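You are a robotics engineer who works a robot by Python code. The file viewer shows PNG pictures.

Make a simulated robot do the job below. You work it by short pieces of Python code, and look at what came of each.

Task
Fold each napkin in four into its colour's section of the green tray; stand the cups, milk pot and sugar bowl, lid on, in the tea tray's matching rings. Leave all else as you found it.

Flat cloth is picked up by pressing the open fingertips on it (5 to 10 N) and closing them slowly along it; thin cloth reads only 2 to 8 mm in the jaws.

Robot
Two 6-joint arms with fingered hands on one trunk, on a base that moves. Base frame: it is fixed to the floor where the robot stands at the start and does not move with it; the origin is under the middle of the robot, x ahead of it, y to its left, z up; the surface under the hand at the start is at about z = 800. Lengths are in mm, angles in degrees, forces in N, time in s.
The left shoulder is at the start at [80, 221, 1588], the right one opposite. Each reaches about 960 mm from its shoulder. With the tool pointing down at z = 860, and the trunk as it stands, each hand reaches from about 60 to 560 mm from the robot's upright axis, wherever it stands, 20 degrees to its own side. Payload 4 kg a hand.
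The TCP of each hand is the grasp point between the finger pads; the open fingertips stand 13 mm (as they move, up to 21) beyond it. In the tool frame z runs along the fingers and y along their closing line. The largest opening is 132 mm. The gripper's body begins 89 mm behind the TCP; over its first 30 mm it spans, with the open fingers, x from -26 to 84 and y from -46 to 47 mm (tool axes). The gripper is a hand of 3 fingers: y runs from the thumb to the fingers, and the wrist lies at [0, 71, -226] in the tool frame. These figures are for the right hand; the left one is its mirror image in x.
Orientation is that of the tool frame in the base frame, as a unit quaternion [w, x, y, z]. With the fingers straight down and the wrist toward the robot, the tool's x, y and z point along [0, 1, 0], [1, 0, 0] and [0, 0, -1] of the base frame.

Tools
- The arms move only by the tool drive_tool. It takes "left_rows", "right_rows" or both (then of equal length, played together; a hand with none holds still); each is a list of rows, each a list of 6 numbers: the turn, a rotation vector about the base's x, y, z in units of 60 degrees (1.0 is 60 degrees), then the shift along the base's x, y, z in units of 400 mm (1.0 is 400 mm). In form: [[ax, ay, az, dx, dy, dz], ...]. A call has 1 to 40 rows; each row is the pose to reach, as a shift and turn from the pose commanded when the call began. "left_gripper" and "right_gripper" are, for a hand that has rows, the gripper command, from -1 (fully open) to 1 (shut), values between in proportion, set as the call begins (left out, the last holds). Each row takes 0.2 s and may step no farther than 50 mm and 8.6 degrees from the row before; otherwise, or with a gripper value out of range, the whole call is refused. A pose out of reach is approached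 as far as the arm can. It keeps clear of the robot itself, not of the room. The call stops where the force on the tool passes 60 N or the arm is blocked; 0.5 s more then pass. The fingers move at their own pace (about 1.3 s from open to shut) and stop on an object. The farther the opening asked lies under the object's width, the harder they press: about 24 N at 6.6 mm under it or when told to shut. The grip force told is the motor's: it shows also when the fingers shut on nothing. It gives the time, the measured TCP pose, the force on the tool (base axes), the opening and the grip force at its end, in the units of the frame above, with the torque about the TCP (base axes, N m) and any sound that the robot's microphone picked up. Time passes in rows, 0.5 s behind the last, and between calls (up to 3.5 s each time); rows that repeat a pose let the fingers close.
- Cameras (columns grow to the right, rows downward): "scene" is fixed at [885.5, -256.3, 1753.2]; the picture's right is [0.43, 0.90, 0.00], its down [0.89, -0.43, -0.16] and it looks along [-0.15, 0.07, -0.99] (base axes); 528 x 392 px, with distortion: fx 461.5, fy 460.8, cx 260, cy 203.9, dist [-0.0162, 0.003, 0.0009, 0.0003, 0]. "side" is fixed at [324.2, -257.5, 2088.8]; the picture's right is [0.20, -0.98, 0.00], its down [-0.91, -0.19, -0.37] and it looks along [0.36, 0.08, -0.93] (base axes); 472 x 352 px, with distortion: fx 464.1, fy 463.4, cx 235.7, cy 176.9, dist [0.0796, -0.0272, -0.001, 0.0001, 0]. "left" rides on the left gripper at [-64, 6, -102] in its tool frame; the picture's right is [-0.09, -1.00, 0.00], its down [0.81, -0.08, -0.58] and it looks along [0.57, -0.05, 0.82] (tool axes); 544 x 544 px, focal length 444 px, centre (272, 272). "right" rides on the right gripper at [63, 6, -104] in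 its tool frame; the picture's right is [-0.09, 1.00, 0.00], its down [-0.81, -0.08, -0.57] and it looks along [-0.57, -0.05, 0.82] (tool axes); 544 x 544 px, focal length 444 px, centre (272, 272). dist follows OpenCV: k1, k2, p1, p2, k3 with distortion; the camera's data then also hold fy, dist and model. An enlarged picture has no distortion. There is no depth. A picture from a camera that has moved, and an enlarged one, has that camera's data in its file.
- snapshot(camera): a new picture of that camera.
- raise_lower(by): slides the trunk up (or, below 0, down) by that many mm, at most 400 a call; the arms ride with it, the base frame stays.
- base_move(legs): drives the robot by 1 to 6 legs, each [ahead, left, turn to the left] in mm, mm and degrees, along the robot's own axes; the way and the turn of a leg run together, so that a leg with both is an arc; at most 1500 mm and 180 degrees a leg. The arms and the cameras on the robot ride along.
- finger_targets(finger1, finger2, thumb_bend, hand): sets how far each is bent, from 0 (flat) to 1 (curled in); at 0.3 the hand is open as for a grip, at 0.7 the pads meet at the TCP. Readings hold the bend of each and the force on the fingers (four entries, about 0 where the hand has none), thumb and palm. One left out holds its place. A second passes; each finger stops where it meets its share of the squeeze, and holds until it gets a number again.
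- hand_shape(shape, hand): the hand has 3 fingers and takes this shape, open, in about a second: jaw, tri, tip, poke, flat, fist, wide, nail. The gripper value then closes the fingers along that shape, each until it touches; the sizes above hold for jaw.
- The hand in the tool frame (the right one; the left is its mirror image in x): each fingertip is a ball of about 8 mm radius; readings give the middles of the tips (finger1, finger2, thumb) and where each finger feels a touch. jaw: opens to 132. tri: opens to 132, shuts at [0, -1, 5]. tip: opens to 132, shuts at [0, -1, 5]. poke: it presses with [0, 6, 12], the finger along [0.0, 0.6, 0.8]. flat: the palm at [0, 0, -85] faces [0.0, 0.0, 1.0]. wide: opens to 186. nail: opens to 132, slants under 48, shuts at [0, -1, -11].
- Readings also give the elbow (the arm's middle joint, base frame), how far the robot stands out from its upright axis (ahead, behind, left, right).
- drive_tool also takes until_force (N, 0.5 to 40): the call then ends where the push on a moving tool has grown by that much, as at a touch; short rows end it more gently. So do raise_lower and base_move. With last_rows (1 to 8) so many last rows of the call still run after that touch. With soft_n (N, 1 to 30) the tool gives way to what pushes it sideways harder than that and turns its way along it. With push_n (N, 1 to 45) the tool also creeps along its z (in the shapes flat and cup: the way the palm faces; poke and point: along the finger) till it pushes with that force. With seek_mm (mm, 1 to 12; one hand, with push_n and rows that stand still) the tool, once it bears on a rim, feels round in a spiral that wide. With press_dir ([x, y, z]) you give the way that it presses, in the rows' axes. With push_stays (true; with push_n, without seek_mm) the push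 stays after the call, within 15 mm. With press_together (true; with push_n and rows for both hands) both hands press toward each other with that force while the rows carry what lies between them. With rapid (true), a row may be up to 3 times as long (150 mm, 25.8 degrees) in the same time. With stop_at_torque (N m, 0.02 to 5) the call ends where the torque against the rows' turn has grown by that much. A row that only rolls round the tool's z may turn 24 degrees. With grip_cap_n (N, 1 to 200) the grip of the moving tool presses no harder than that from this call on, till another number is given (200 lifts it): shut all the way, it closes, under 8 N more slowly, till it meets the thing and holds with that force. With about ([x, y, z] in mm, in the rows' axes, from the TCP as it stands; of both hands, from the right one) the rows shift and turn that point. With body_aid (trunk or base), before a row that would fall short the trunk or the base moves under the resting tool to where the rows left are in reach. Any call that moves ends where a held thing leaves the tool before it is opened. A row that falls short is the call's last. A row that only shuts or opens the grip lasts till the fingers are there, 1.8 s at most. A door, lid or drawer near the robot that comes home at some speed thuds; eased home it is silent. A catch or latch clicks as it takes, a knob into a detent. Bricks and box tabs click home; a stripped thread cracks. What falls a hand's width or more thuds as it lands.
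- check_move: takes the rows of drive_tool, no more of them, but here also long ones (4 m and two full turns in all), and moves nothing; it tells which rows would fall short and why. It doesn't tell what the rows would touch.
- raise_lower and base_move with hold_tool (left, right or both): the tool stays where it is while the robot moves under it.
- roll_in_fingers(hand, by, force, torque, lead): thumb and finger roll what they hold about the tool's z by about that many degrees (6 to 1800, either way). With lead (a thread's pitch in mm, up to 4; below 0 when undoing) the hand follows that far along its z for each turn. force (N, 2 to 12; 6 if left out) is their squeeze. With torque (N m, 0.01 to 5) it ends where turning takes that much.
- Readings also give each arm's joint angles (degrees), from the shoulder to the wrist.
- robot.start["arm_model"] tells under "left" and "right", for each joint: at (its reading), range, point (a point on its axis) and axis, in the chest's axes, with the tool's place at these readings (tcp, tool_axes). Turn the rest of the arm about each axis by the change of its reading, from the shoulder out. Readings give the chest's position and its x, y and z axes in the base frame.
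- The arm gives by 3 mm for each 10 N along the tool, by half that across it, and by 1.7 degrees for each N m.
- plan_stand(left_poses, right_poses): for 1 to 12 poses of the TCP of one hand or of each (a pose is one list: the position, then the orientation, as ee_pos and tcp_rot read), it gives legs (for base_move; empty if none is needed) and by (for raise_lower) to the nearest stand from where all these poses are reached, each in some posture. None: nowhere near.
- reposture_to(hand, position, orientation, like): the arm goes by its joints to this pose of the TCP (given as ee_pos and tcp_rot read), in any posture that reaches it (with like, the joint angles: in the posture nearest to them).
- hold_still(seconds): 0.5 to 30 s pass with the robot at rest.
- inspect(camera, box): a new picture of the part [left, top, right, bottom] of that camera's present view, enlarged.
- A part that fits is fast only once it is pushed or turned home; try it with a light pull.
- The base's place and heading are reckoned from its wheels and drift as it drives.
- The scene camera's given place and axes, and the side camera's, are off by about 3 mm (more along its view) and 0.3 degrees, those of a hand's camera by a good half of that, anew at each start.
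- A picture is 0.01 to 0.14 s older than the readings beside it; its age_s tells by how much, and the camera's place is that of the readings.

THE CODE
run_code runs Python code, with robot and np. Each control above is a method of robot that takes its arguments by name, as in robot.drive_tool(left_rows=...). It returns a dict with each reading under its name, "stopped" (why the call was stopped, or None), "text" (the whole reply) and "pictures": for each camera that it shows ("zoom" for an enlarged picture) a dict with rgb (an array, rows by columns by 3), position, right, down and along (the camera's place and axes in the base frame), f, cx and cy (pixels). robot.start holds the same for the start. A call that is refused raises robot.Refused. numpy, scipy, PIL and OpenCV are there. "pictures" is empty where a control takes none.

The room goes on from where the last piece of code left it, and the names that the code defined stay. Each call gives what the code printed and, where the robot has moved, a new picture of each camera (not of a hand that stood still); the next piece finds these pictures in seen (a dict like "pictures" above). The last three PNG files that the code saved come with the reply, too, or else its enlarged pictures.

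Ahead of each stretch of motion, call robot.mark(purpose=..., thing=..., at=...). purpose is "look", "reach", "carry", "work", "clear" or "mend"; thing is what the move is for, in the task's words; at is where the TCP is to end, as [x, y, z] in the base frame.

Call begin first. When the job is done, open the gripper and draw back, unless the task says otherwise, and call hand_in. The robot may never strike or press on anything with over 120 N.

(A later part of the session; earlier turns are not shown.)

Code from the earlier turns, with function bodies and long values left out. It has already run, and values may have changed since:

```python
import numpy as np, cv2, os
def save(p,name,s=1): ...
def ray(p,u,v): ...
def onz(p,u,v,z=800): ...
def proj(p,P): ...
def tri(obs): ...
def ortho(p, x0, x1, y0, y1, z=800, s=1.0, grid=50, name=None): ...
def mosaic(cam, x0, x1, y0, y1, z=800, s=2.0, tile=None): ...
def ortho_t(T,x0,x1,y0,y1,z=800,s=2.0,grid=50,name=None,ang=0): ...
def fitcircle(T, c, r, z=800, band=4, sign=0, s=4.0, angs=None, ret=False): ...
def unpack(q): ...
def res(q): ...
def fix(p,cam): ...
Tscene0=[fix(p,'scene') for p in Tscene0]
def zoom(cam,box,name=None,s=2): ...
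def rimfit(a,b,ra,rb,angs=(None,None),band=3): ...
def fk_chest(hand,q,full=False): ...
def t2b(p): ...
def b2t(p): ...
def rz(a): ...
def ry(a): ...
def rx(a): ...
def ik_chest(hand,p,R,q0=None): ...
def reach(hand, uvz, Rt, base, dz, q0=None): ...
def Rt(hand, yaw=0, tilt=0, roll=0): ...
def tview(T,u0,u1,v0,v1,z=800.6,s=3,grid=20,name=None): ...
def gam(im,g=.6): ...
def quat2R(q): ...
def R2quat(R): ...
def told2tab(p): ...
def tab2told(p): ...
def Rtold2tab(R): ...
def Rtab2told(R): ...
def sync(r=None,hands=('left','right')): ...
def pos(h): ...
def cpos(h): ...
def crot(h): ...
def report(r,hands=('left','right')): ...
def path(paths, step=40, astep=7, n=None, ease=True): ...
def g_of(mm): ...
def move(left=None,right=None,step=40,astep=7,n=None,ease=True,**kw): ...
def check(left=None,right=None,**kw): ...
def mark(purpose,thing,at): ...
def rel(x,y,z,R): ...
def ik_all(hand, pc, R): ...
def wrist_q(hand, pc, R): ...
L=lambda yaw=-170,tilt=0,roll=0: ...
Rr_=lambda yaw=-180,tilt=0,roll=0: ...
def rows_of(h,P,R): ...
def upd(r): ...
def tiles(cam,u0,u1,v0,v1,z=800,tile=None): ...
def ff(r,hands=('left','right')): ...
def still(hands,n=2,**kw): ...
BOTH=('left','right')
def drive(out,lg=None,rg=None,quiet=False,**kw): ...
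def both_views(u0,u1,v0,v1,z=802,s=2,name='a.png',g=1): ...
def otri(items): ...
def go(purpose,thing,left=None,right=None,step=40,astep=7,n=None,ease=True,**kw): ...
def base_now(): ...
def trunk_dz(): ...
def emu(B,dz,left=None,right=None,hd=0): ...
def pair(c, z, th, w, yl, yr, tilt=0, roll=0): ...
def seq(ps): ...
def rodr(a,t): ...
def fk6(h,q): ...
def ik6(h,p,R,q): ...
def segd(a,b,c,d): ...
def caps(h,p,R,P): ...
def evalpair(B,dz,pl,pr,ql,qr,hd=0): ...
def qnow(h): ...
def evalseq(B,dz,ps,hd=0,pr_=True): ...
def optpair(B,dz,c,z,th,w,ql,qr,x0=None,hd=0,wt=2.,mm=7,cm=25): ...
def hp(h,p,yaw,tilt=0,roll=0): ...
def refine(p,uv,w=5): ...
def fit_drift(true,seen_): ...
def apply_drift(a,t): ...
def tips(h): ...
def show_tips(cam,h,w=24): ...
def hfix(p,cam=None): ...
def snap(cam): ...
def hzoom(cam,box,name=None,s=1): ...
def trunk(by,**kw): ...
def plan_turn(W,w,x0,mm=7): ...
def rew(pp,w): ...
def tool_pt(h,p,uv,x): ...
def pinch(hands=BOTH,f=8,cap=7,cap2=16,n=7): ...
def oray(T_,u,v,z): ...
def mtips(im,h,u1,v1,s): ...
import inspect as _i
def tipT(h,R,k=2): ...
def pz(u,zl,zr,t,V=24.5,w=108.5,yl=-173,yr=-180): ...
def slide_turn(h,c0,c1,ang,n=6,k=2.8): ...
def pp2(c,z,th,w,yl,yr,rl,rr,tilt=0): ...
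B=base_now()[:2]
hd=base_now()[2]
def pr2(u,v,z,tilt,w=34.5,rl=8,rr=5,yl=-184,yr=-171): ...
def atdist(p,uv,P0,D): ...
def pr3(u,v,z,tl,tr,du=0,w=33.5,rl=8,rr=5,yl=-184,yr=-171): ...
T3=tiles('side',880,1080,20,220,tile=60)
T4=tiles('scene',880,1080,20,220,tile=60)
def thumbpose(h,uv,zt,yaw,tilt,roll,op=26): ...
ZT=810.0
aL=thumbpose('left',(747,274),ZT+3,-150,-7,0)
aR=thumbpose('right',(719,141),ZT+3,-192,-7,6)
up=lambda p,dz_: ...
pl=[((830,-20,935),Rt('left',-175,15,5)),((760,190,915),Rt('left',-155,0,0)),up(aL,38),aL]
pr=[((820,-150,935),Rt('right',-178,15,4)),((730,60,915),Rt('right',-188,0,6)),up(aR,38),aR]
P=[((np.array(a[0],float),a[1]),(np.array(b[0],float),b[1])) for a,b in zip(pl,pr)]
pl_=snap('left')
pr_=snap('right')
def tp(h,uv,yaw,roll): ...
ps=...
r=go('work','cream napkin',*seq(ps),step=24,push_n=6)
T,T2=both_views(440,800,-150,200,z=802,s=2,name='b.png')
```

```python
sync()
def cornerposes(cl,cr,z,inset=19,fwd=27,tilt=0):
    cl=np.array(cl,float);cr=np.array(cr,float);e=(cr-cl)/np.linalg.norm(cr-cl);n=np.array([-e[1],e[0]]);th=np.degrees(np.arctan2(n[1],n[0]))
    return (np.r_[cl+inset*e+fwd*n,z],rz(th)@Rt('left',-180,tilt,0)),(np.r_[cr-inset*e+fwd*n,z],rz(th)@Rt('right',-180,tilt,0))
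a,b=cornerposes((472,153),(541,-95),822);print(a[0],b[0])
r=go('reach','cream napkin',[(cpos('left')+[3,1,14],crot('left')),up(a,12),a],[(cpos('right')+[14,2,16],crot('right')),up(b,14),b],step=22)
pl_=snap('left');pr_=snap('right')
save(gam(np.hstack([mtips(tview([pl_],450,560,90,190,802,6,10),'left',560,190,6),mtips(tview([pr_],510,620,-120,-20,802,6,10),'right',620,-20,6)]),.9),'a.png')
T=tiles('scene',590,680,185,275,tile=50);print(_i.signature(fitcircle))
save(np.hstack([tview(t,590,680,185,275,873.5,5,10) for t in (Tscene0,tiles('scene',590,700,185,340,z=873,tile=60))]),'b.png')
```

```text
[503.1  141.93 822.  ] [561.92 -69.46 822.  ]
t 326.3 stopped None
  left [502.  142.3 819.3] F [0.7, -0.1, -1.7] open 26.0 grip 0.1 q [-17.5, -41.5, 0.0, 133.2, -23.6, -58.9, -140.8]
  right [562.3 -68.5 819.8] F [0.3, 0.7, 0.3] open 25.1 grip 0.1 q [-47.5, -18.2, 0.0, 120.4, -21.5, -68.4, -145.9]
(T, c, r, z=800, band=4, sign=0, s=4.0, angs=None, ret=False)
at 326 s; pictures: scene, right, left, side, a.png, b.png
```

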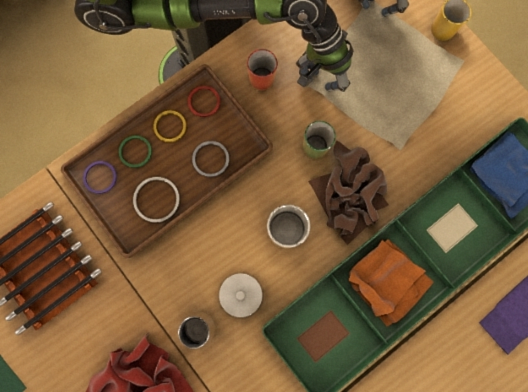

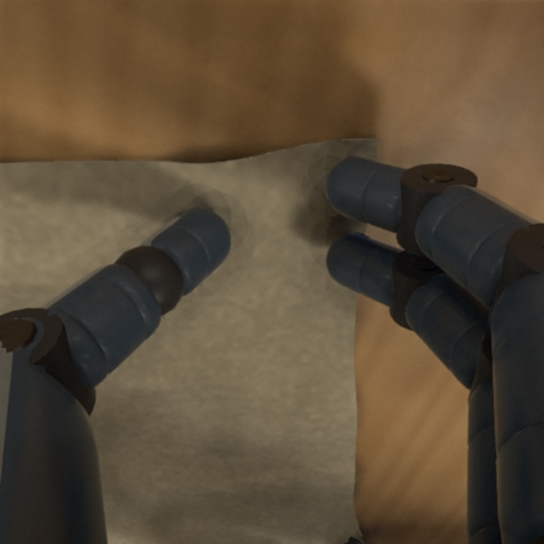

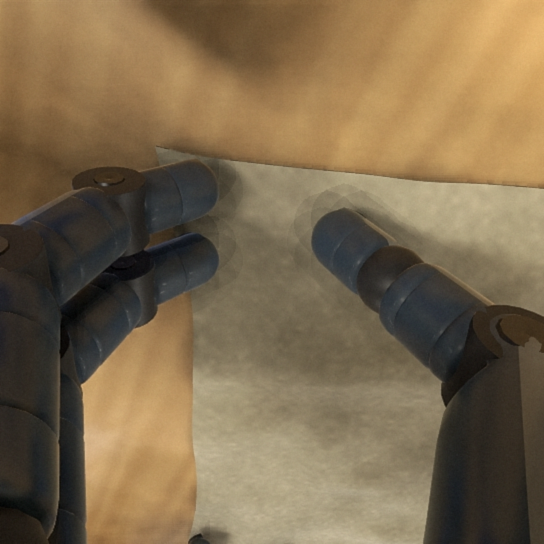

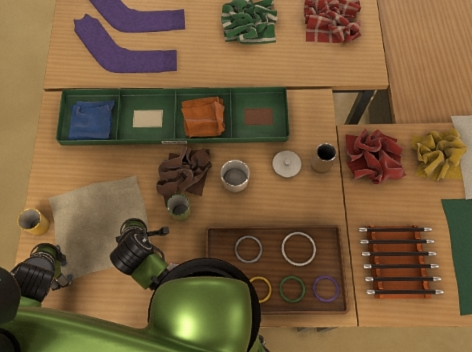

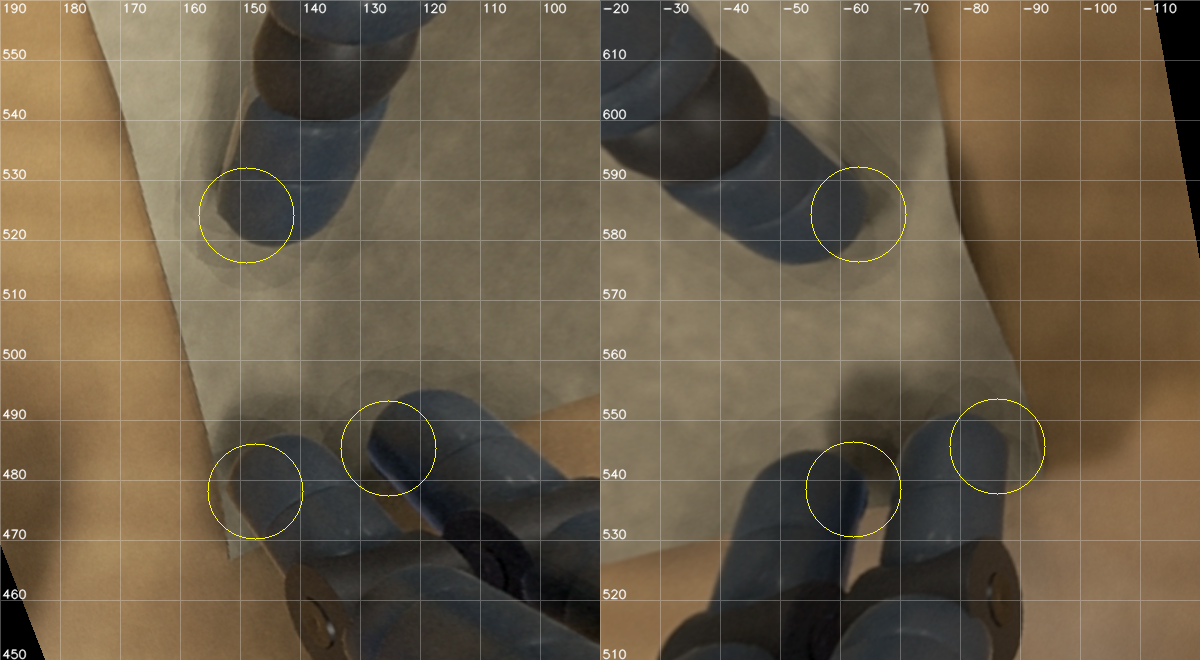

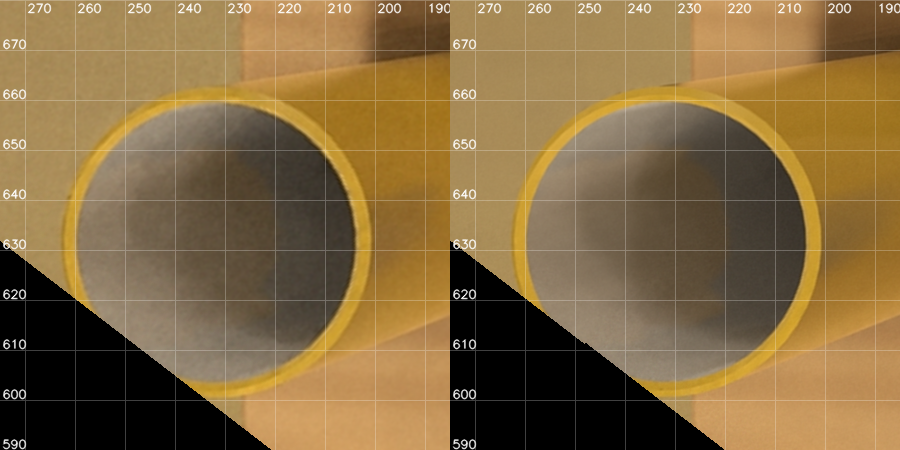

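```python
sync()
r=go('reach','cream napkin',[cpos('left')+[-3.8,-1.2,-2]],[cpos('right')+[0,0,-2.5]],n=2,ease=False,quiet=True)
r=pinch()
wc=np.linalg.norm(pos('left')-pos('right'))/2;print('half spacing',wc)
V=27
ps=[pair((530,36),824,16,wc,-180,-180),pair((505,31),838,8,wc,-178,-180,-3),pair((478,V),852,0,wc-0.5,-173,-180,-10)]
evalseq(B,209,ps,hd=hd)
r=go('work','cream napkin',*seq(ps),step=16);ff(r)
x=snap('left');y=snap('right');save(gam(np.hstack([x['rgb'],y['rgb']]),.9),'a.png')
```

```text
pressed [(array([499.4, 141.6, 815.1]), [0.5, 0.0, 10.9], [0.2, 0.04, 0.05]), (array([562.4, -68.4, 814.5]), [0.5, -0.8, 10.3], [-0.08, 0.01, -0.01])]
t 330.7 stopped None
  left [499.2 141.5 814.7] F [1.4, 0.2, 6.0] open 0.0 grip 7.1 q [-18.3, -42.0, 0.0, 132.5, -24.5, -58.1, -139.4]
  right [563.4 -67.9 815.6] F [0.9, 1.2, 9.4] open 0.0 grip 6.6 q [-47.5, -18.3, 0.0, 119.6, -21.8, -67.4, -145.5]
   left fingers [0.0, 0.1, 0.0, 0.0, 0.0, 0.0] tips [[-11.5, 2.6, 5.1], [11.8, 3.0, 5.6], [-0.2, -8.3, 3.2]] tq [0.04, 0.05, -0.01]
   right fingers [0.0, 0.0, 0.1, 0.0, 4.4, 0.0] tips [[12.6, 6.8, 6.0], [-12.1, 3.7, 4.8], [-0.5, -6.3, 5.3]] tq [-0.06, -0.03, -0.02]
t 331.4 stopped None
  left [498.9 141.2 814.1] F [1.6, -1.3, 4.2] open 0.0 grip 15.6 q [-18.3, -42.0, 0.0, 132.4, -24.4, -58.0, -139.4]
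  right [562.9 -67.9 815.3] F [0.3, 1.6, 3.8] open 0.0 grip 16.0 q [-47.5, -18.2, 0.0, 119.5, -21.6, -67.5, -145.6]
   left fingers [0.0, 0.0, 0.1, 0.1, 0.0, 0.0] tips [[-12.1, 1.6, 4.4], [11.8, 3.0, 5.6], [0.0, -7.2, 2.4]] tq [0.11, 0.14, 0.02]
   right fingers [0.0, 0.0, 0.0, 0.0, 0.1, 0.1] tips [[12.2, 4.6, 5.6], [-12.1, 2.6, 4.9], [0.4, -4.7, 5.3]] tq [-0.05, 0.0, 0.01]
half spacing 109.34079750943839
0 [ -11.  -43.  135.   -9.  -53. -166.] 6 [ -50.  -17.  120.  -30.  -77. -130.] 27 clear 95
1 [ -12.  -42.  138.  -10.  -60. -164.] 8 [ -54.  -20.  125.  -30.  -83. -128.] 22 clear 92
2 [ -16.  -38.  139.  -12.  -74. -158.] 8 [ -56.  -21.  130.  -24.  -91. -128.] 17 clear 85
t 334.1 stopped None
  left [477.7 136.2 852.5] F [0.6, -0.1, -2.2] open 0.0 grip 16.1 q [-14.6, -39.1, 0.0, 139.2, -12.0, -72.9, -158.5]
  right [477.3 -82.4 852. ] F [0.6, -0.4, 0.1] open 0.0 grip 15.8 q [-56.9, -21.2, 0.0, 129.4, -24.7, -91.0, -127.0]
   left fingers [0.0, 0.0, 0.1, 0.1, 0.0, 0.0] tips [[-12.1, 1.6, 4.4], [11.8, 3.0, 5.6], [0.0, -7.2, 2.4]] tq [0.04, 0.1, -0.01]
   right fingers [0.1, 0.0, 0.0, 0.1, 0.0, 0.0] tips [[11.9, 2.8, 5.2], [-12.1, 2.6, 4.9], [0.0, -2.8, 2.8]] tq [0.05, 0.11, -0.03]
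at 334 s; pictures: scene, right, left, side, a.png
```

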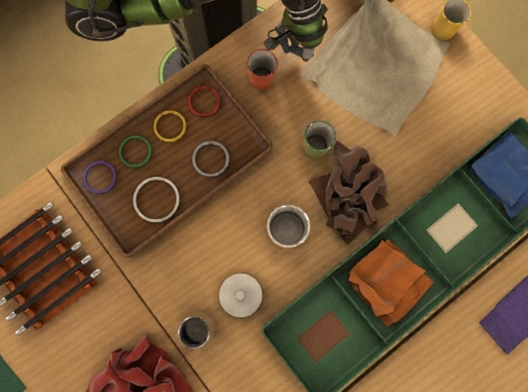

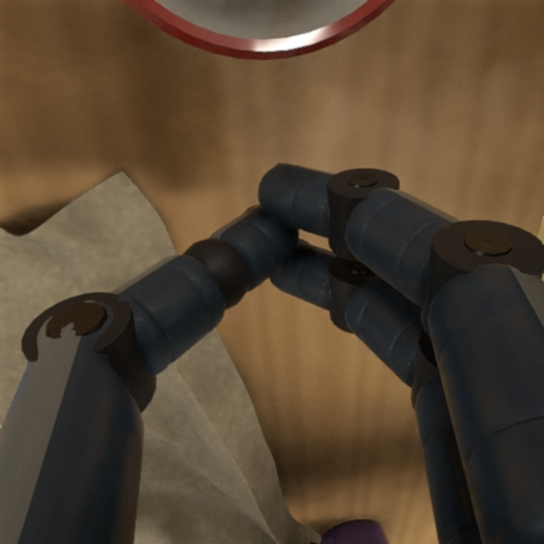

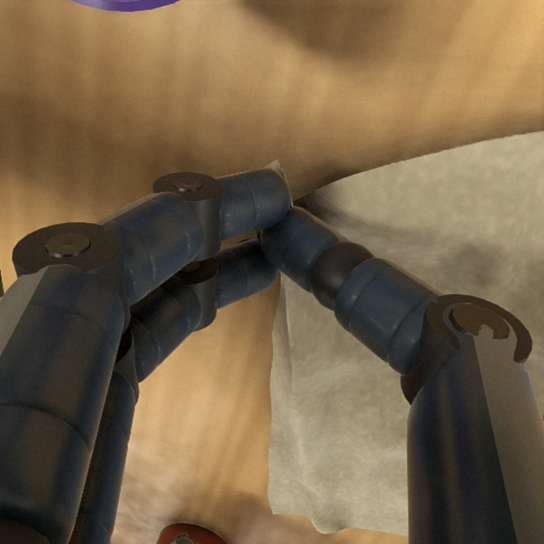

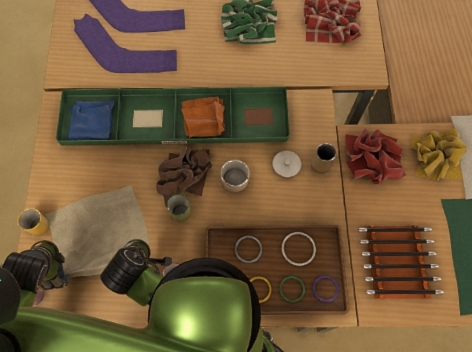

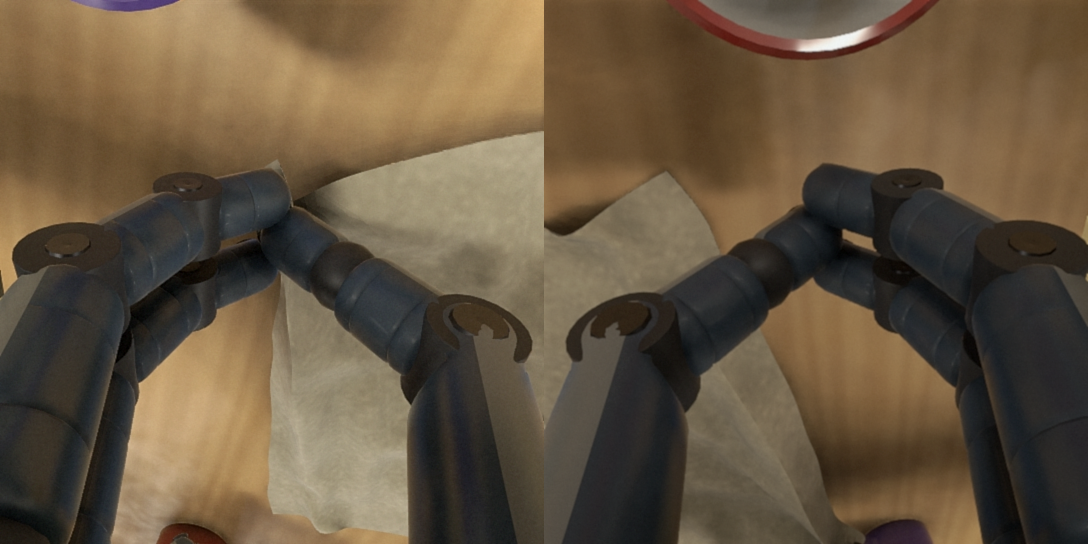

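```python
T,T2=both_views(440,800,-150,240,z=802,s=2,name='b.png')
pr_=snap('right')
save(gam(tview([pr_],490,620,-110,20,802,6,10),.9),'a.png')
```

```text
at 338 s; pictures: b.png, a.png
```

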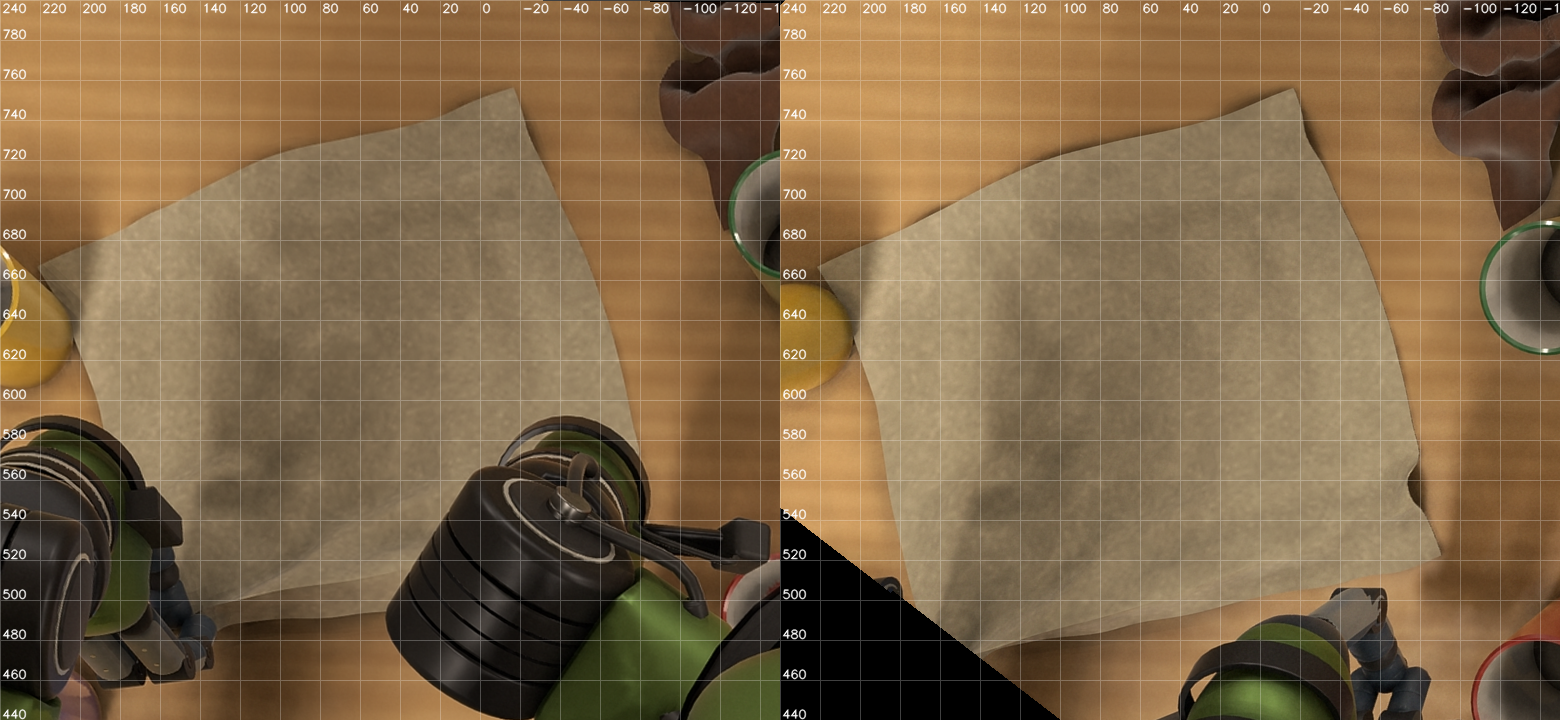

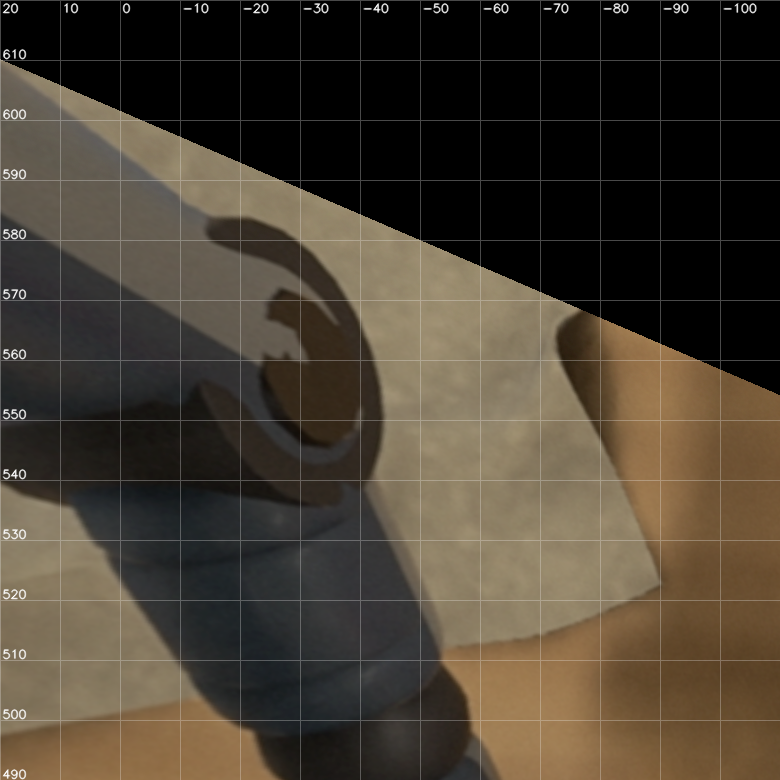

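```python
Rc=Rr_(-197)
r=go('mend','cream napkin',right=[((525,-68,845),Rr_(-192,-3)),((545,-62.6,832),Rc),((545,-62.6,819),Rc)],step=20,rg=27)
pr_=snap('right')
save(gam(mtips(tview([pr_],490,620,-110,20,802,6,10),'right',620,20,6),.9),'a.png')
r=pinch(['right'])
y=snap('right');save(gam(y['rgb'],.9),'b.png')
```

```text
t 341.5 stopped None
  right [544.  -63.1 818.7] F [-0.4, 0.1, 0.6] open 27.0 grip 0.0 q [-51.0, -19.6, 0.0, 121.2, -22.7, -68.9, -143.4]
pressed [(array([545. , -62.7, 814.6]), [-0.5, -0.5, 8.1], [0.06, -0.22, -0.03])]
t 344.6 stopped None
  right [545.3 -62.1 815.1] F [0.5, 0.2, 8.3] open 0.0 grip 6.9 q [-51.0, -19.6, 0.0, 120.5, -22.9, -67.9, -143.1]
   right fingers [0.1, 0.0, 0.0, 0.1, 0.1, 0.0] tips [[11.6, 4.9, 6.5], [-12.1, 4.4, 4.7], [-0.5, -9.0, 3.8]] tq [0.05, -0.08, -0.02]
t 345.4 stopped None
  right [545.  -62.6 815.1] F [0.3, 0.8, 4.4] open 0.0 grip 16.1 q [-50.9, -19.6, 0.0, 120.6, -22.8, -68.0, -143.1]
   right fingers [0.0, 0.0, 0.0, 0.1, 0.1, 0.0] tips [[11.5, 5.3, 5.3], [-12.2, 3.2, 5.0], [1.0, -7.7, 4.6]] tq [0.02, -0.02, -0.01]
at 345 s; pictures: scene, right, side, a.png, b.png
```

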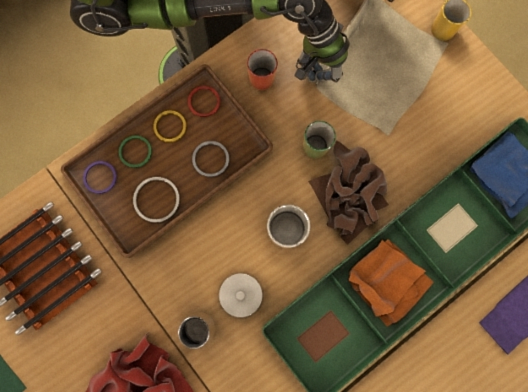

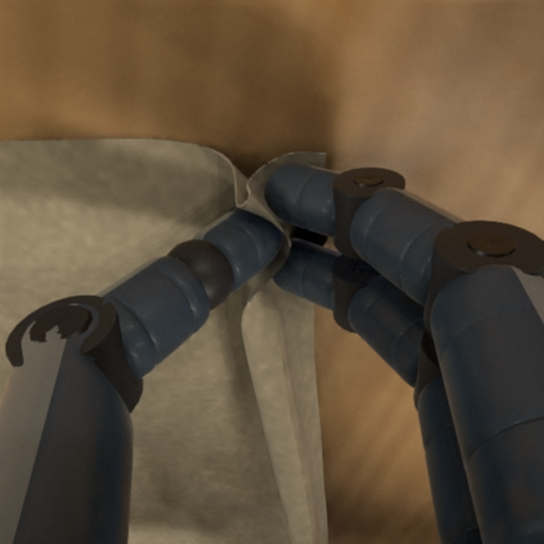

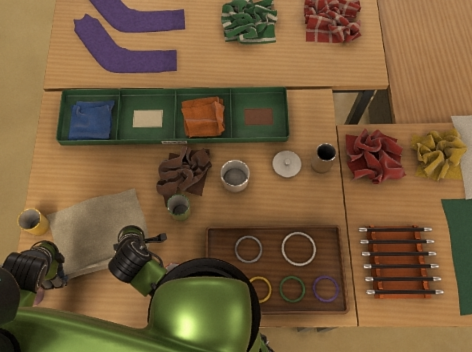

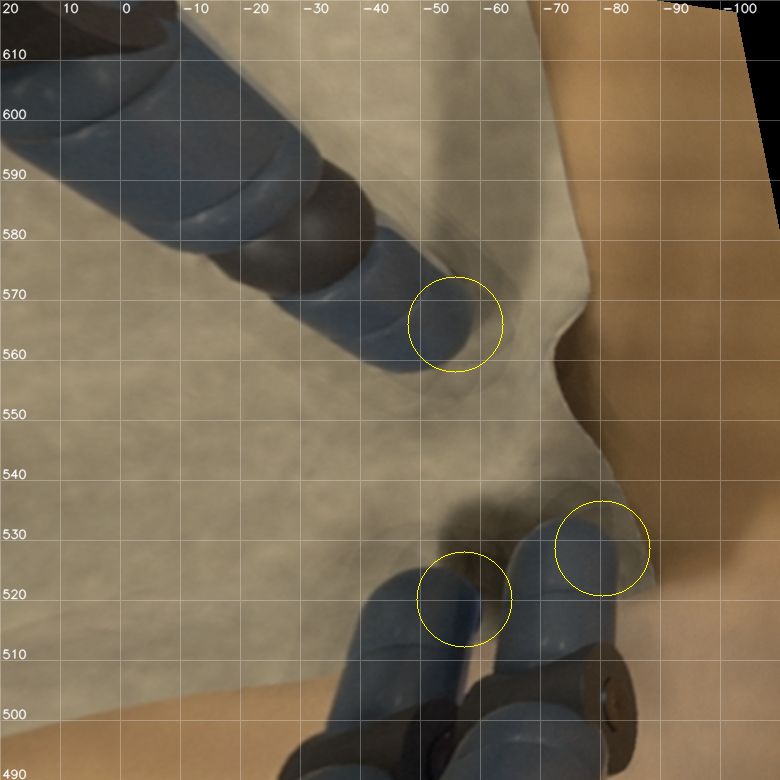

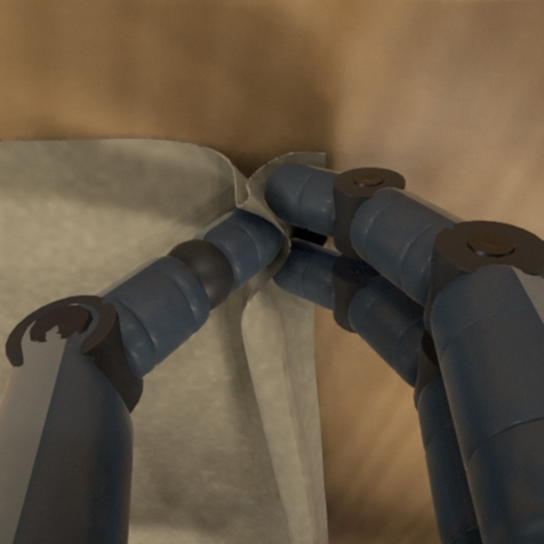

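```python
wc=109.0
ps=[((np.array([478,135.5,852.]),crot('left')),(np.array([535,-68,828.]),Rr_(-194,-2))),pair((476,V),852,0,wc,-173,-180,-14)]
r=go('work','cream napkin',*seq(ps),step=16);ff(r)
mark('work','cream napkin',pos('left')+[0,0,200])
r=trunk(198)
x=snap('left');y=snap('right');save(gam(np.hstack([x['rgb'],y['rgb']]),.9),'a.png')
_=zoom('scene',[250,0,450,150],'b.png')
```

```text
t 347.7 stopped None
  left [474.8 135.4 852.2] F [1.1, -2.7, -1.6] open 0.0 grip 16.0 q [-13.4, -36.8, 0.0, 138.5, -10.2, -77.7, -160.6]
  right [474.7 -81.6 852.3] F [0.8, 2.6, -0.2] open 0.0 grip 16.4 q [-54.5, -19.8, 0.0, 128.7, -21.0, -93.0, -129.3]
   left fingers [0.1, 0.1, 0.0, 0.0, 0.0, 0.1] tips [[-12.1, 1.6, 4.4], [11.8, 3.0, 5.6], [0.0, -7.2, 2.4]] tq [-0.1, 0.09, -0.01]
   right fingers [0.0, 0.0, 0.0, 0.0, 0.1, 0.1] tips [[11.5, 5.3, 5.3], [-12.2, 3.2, 5.0], [1.0, -7.7, 4.6]] tq [0.07, 0.25, -0.02]
t 350.6 stopped None
  left [ 475.2  135.5 1049.7] F [1.0, -3.6, -2.1] open 0.0 grip 15.8 q [-13.4, -36.7, 0.0, 138.5, -10.2, -77.9, -160.6]
  right [ 474.9  -81.9 1050.1] F [-0.8, 2.8, -0.4] open 0.0 grip 16.0 q [-54.3, -19.7, 0.0, 128.7, -20.9, -93.3, -129.6]
dz 11.200000000000045
at 351 s; pictures: scene, right, left, side, a.png, b.png
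```

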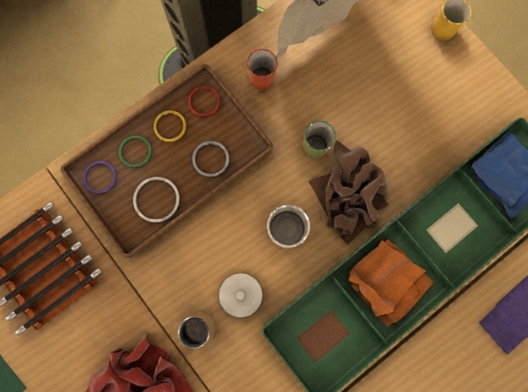

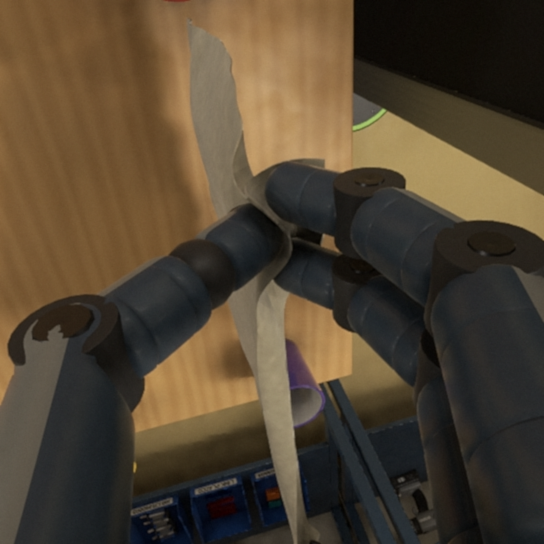

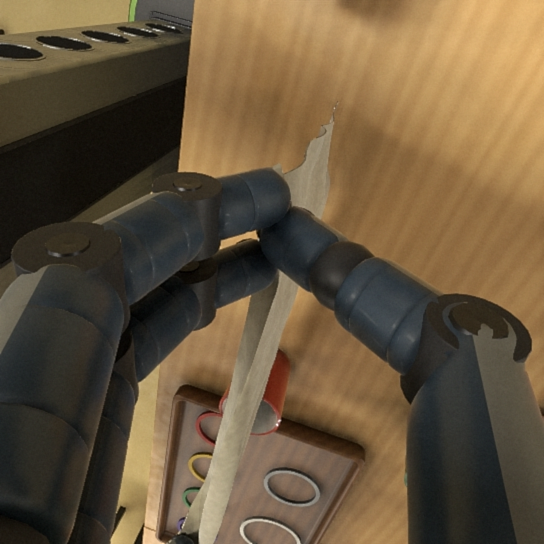

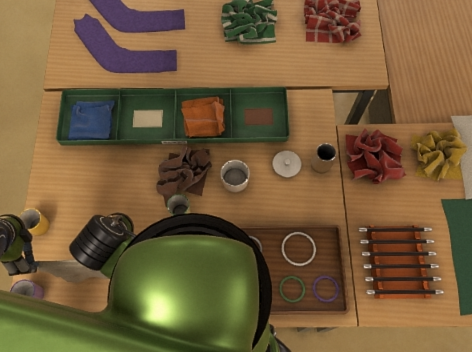

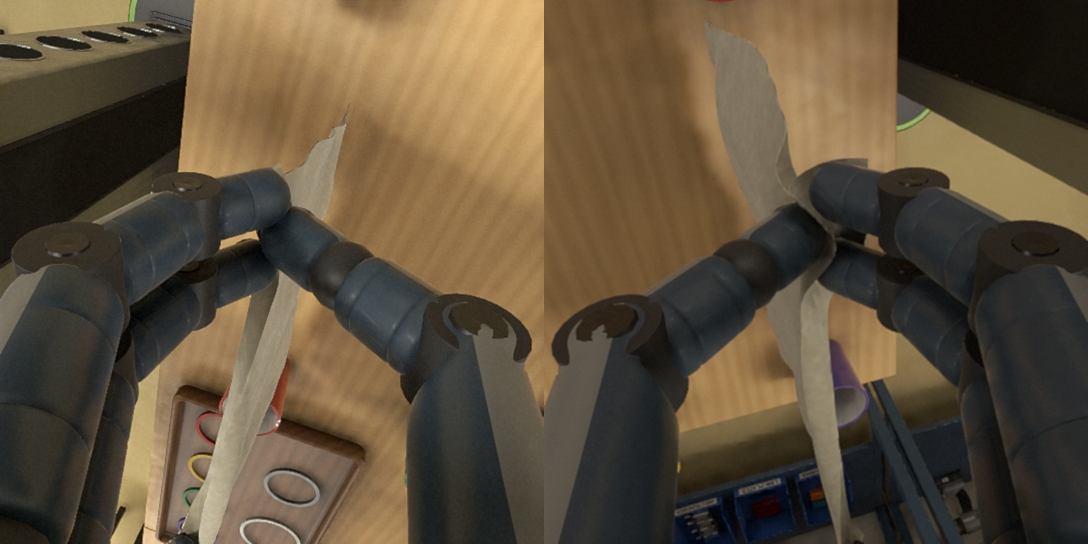

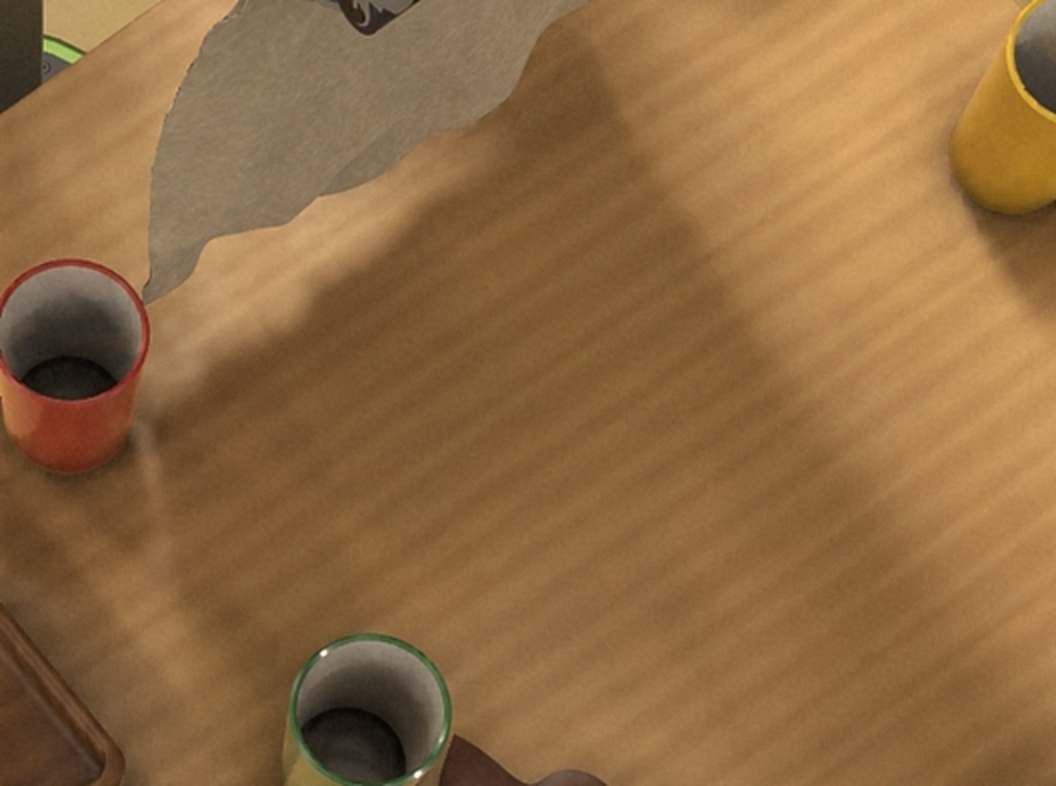

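```python
ps_=zoom('scene',[250,0,450,150]);pl_=snap('left');pr_=snap('right')
save(gam(np.hstack([pl_['rgb'],pr_['rgb']]),.9),'a.png')
X,e=tri([(pr_,172,21),(ps_,146/2,302/2)]);print('R corner',b2t(X),e)
for D in (220,228): print([atdist(pl_,(345,102),pos('left'),D).round(0)],[atdist(pr_,(172,21),pos('right'),D).round(0)])
```

```text
R corner [ 483.68 -124.32  864.78] [3.2, 3.2]
[array([478., 131., 830.])] [array([ 485., -120.,  834.])]
[array([478., 130., 822.])] [array([ 484., -119.,  825.])]
at 355 s; pictures: a.png
```

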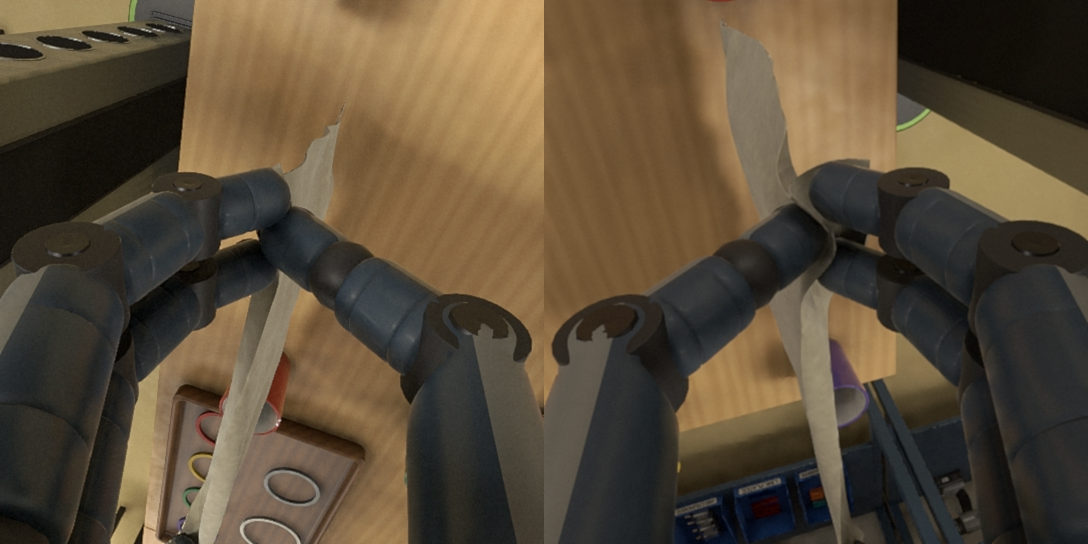

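```python
def pS(u,z,t,dzr=-18,dur=0,V=27,w=107.5,yl=-173,yr=-180):
    a,b=pair((u,V),z,0,w,yl,yr,t); b[0][2]+=dzr; b[0][0]+=dur; return a,b
ps=[pS(474,1042,-16,-15),pS(515,1026,-20),pS(572,1003,-22),pS(622,973,-18),pS(655,942,-10)]
evalseq(B,11,ps,hd=hd)
r=go('work','cream napkin',*seq(ps),step=20);ff(r)
x=snap('left');y=snap('right');save(gam(np.hstack([x['rgb'],y['rgb']]),.9),'a.png')
T,T2=both_views(470,730,-150,200,z=802,s=2,name='b.png')
```

```text
0 [ -14.  -35.  137.  -10.  -80. -160.] 10 [ -52.  -20.  125.  -19.  -90. -130.] 22 clear 83
1 [ -10.  -25.  129.   -8.  -85. -164.] 8 [ -43.  -14.  117.  -13.  -89. -138.] 26 clear 83
2 [  -8.  -15.  118.   -7.  -85. -167.] 5 [ -35.   -7.  107.  -10.  -86. -145.] 27 clear 83
3 [  -7.  -10.  108.   -7.  -77. -167.] 5 [ -32.   -2.   98.  -12.  -77. -146.] 26 clear 83
4 [  -7.  -10.  103.   -9.  -64. -165.] 7 [ -32.   -2.   92.  -17.  -65. -143.] 29 clear 83
t 361.9 stopped None
  left [655.9 135.4 942.1] F [0.8, -3.0, -1.2] open 0.0 grip 16.0 q [-6.9, -11.0, 0.0, 103.4, -8.9, -63.4, -165.0]
  right [655.8 -80.7 923.9] F [-0.7, 2.4, 1.0] open 0.0 grip 16.5 q [-33.0, -2.3, 0.0, 91.8, -17.5, -64.9, -142.9]
   left fingers [0.0, 0.0, 0.1, 0.1, 0.0, 0.0] tips [[-12.1, 1.6, 4.4], [11.8, 3.0, 5.6], [0.0, -7.2, 2.4]] tq [0.06, 0.02, 0.0]
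   right fingers [0.0, 0.0, 0.1, 0.1, 0.0, 0.1] tips [[11.5, 5.3, 5.3], [-12.2, 3.2, 5.0], [1.0, -7.7, 4.6]] tq [0.03, -0.01, 0.0]
at 363 s; pictures: scene, right, left, side, a.png, b.png
```

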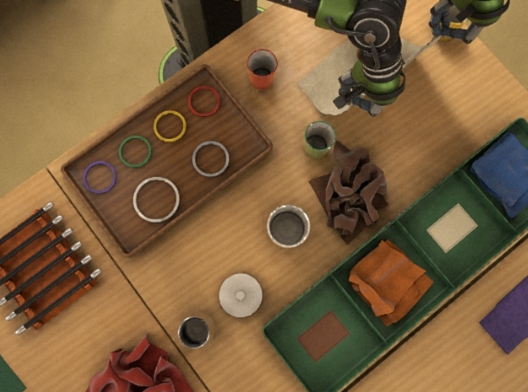

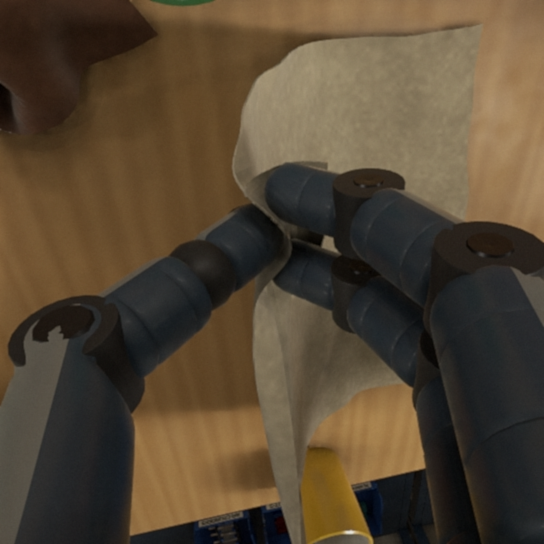

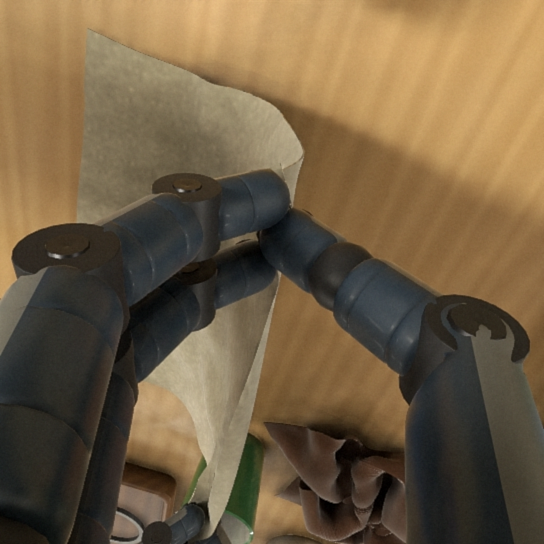

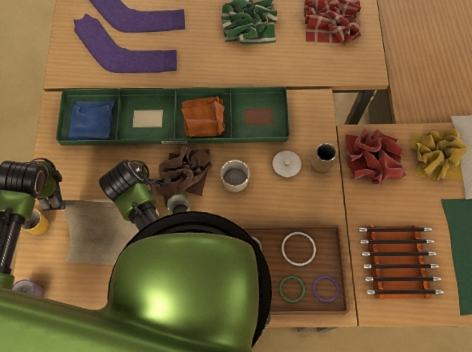

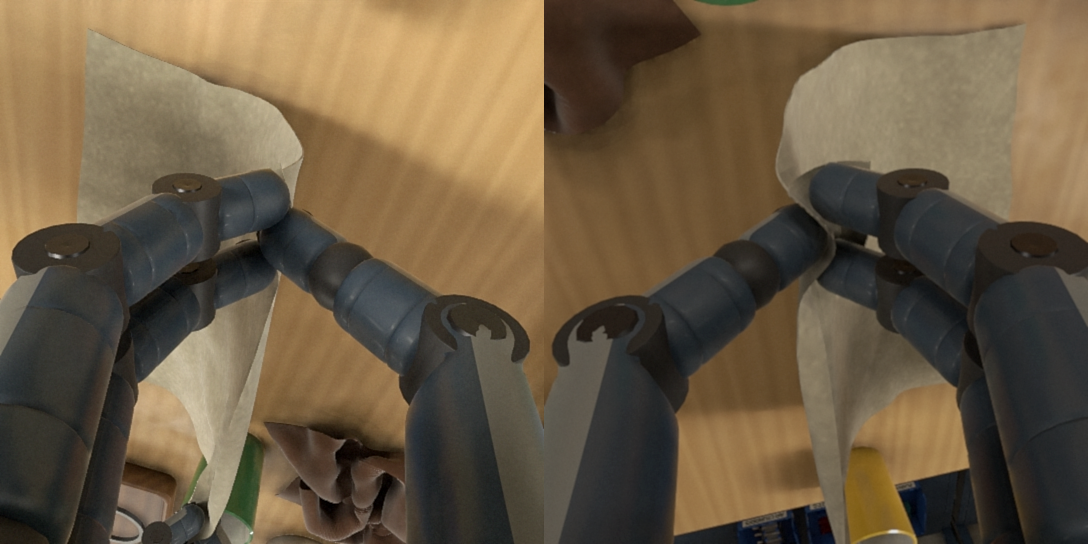

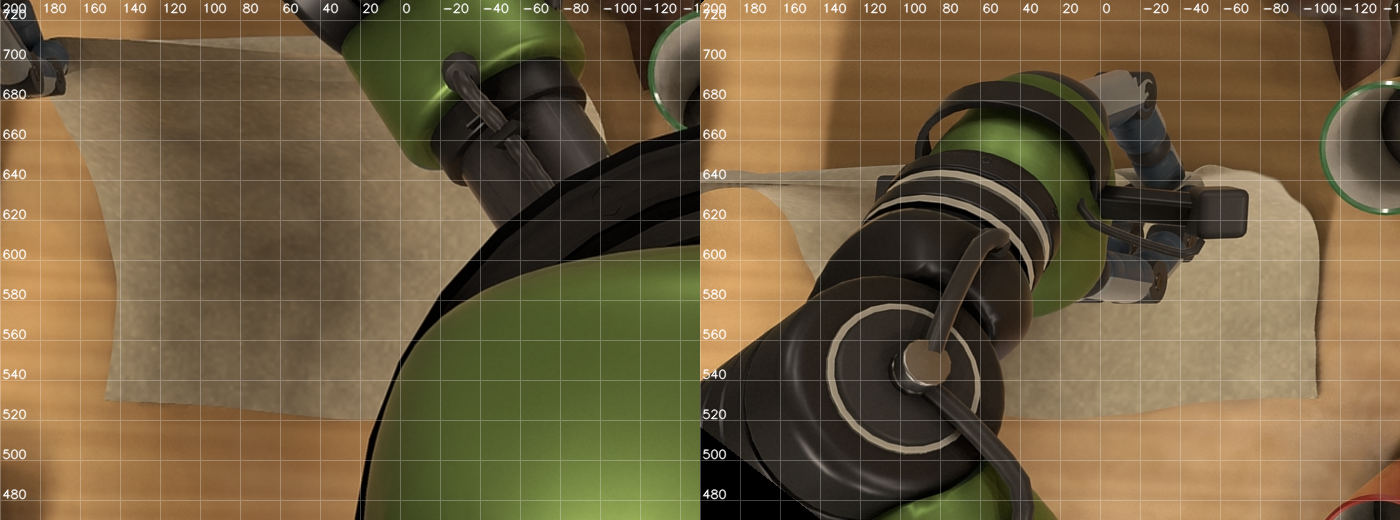

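```python
def pA(u,z,t,V,F=(648,810),d=9.5,w=107.5,yl=-174,yr=-180):
    e=np.array([u-F[0],0,z-F[1]],float);e/=np.linalg.norm(e)
    a,b=pair((u,V),z,0,w,yl,yr,t); return (a[0]+d*e,a[1]),(b[0]-d*e,b[1])
ps=[pA(652,910,-3,24),pA(630,889,4,22),pA(604,871,8,20.5),pA(583,848,8,20),pA(571,829,5,20)]
evalseq(B,11,ps,hd=hd)
r=go('work','cream napkin',*seq(ps),step=16);ff(r)
pl_=snap('left');pr_=snap('right');save(gam(np.hstack([pl_['rgb'],pr_['rgb']]),.9),'a.png')
T,T2=both_views(470,730,-150,200,z=802,s=2,name='b.png')
save(gam(np.hstack([mtips(tview([pl_],490,610,80,190,802,6,10),'left',610,190,6),mtips(tview([pr_],490,610,-140,-30,802,6,10),'right',610,-30,6)]),.9),'c.png')
```

```text
0 [  -8.  -14.  102.  -11.  -52. -162.] 10 [ -35.   -6.   91.  -25.  -56. -136.] 36 clear 85
1 [ -11.  -21.  102.  -17.  -39. -154.] 18 [ -40.  -10.   90.  -36.  -49. -123.] 49 clear 85
2 [ -14.  -26.  101.  -27.  -31. -143.] 29 [ -45.  -14.   89.  -45.  -47. -112.] 52 clear 85
3 [ -16.  -28.   97.  -34.  -27. -134.] 38 [ -47.  -14.   86.  -49.  -47. -105.] 52 clear 85
4 [ -16.  -27.   93.  -33.  -27. -134.] 38 [ -47.  -13.   83.  -46.  -46. -106.] 53 clear 85
t 369.6 stopped None
  left [562.2 127.8 831.9] F [1.9, -2.4, -0.5] open 0.0 grip 15.7 q [-15.1, -27.1, 0.0, 92.9, -33.6, -26.4, -133.9]
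  right [580.7 -87.5 827.2] F [-1.0, 2.7, -0.1] open 0.0 grip 15.7 q [-48.5, -13.3, 0.0, 82.4, -47.6, -46.6, -104.2]
   left fingers [0.1, 0.0, 0.0, 0.0, 0.0, 0.1] tips [[-12.1, 1.6, 4.4], [11.8, 3.0, 5.6], [0.0, -7.2, 2.4]] tq [0.05, 0.16, 0.0]
   right fingers [0.1, 0.0, 0.1, 0.0, 0.1, 0.0] tips [[11.5, 5.3, 5.3], [-12.2, 3.2, 5.0], [-0.3, -7.1, 3.1]] tq [-0.06, -0.03, 0.01]
at 371 s; pictures: scene, right, left, side, a.png, b.png, c.png
```

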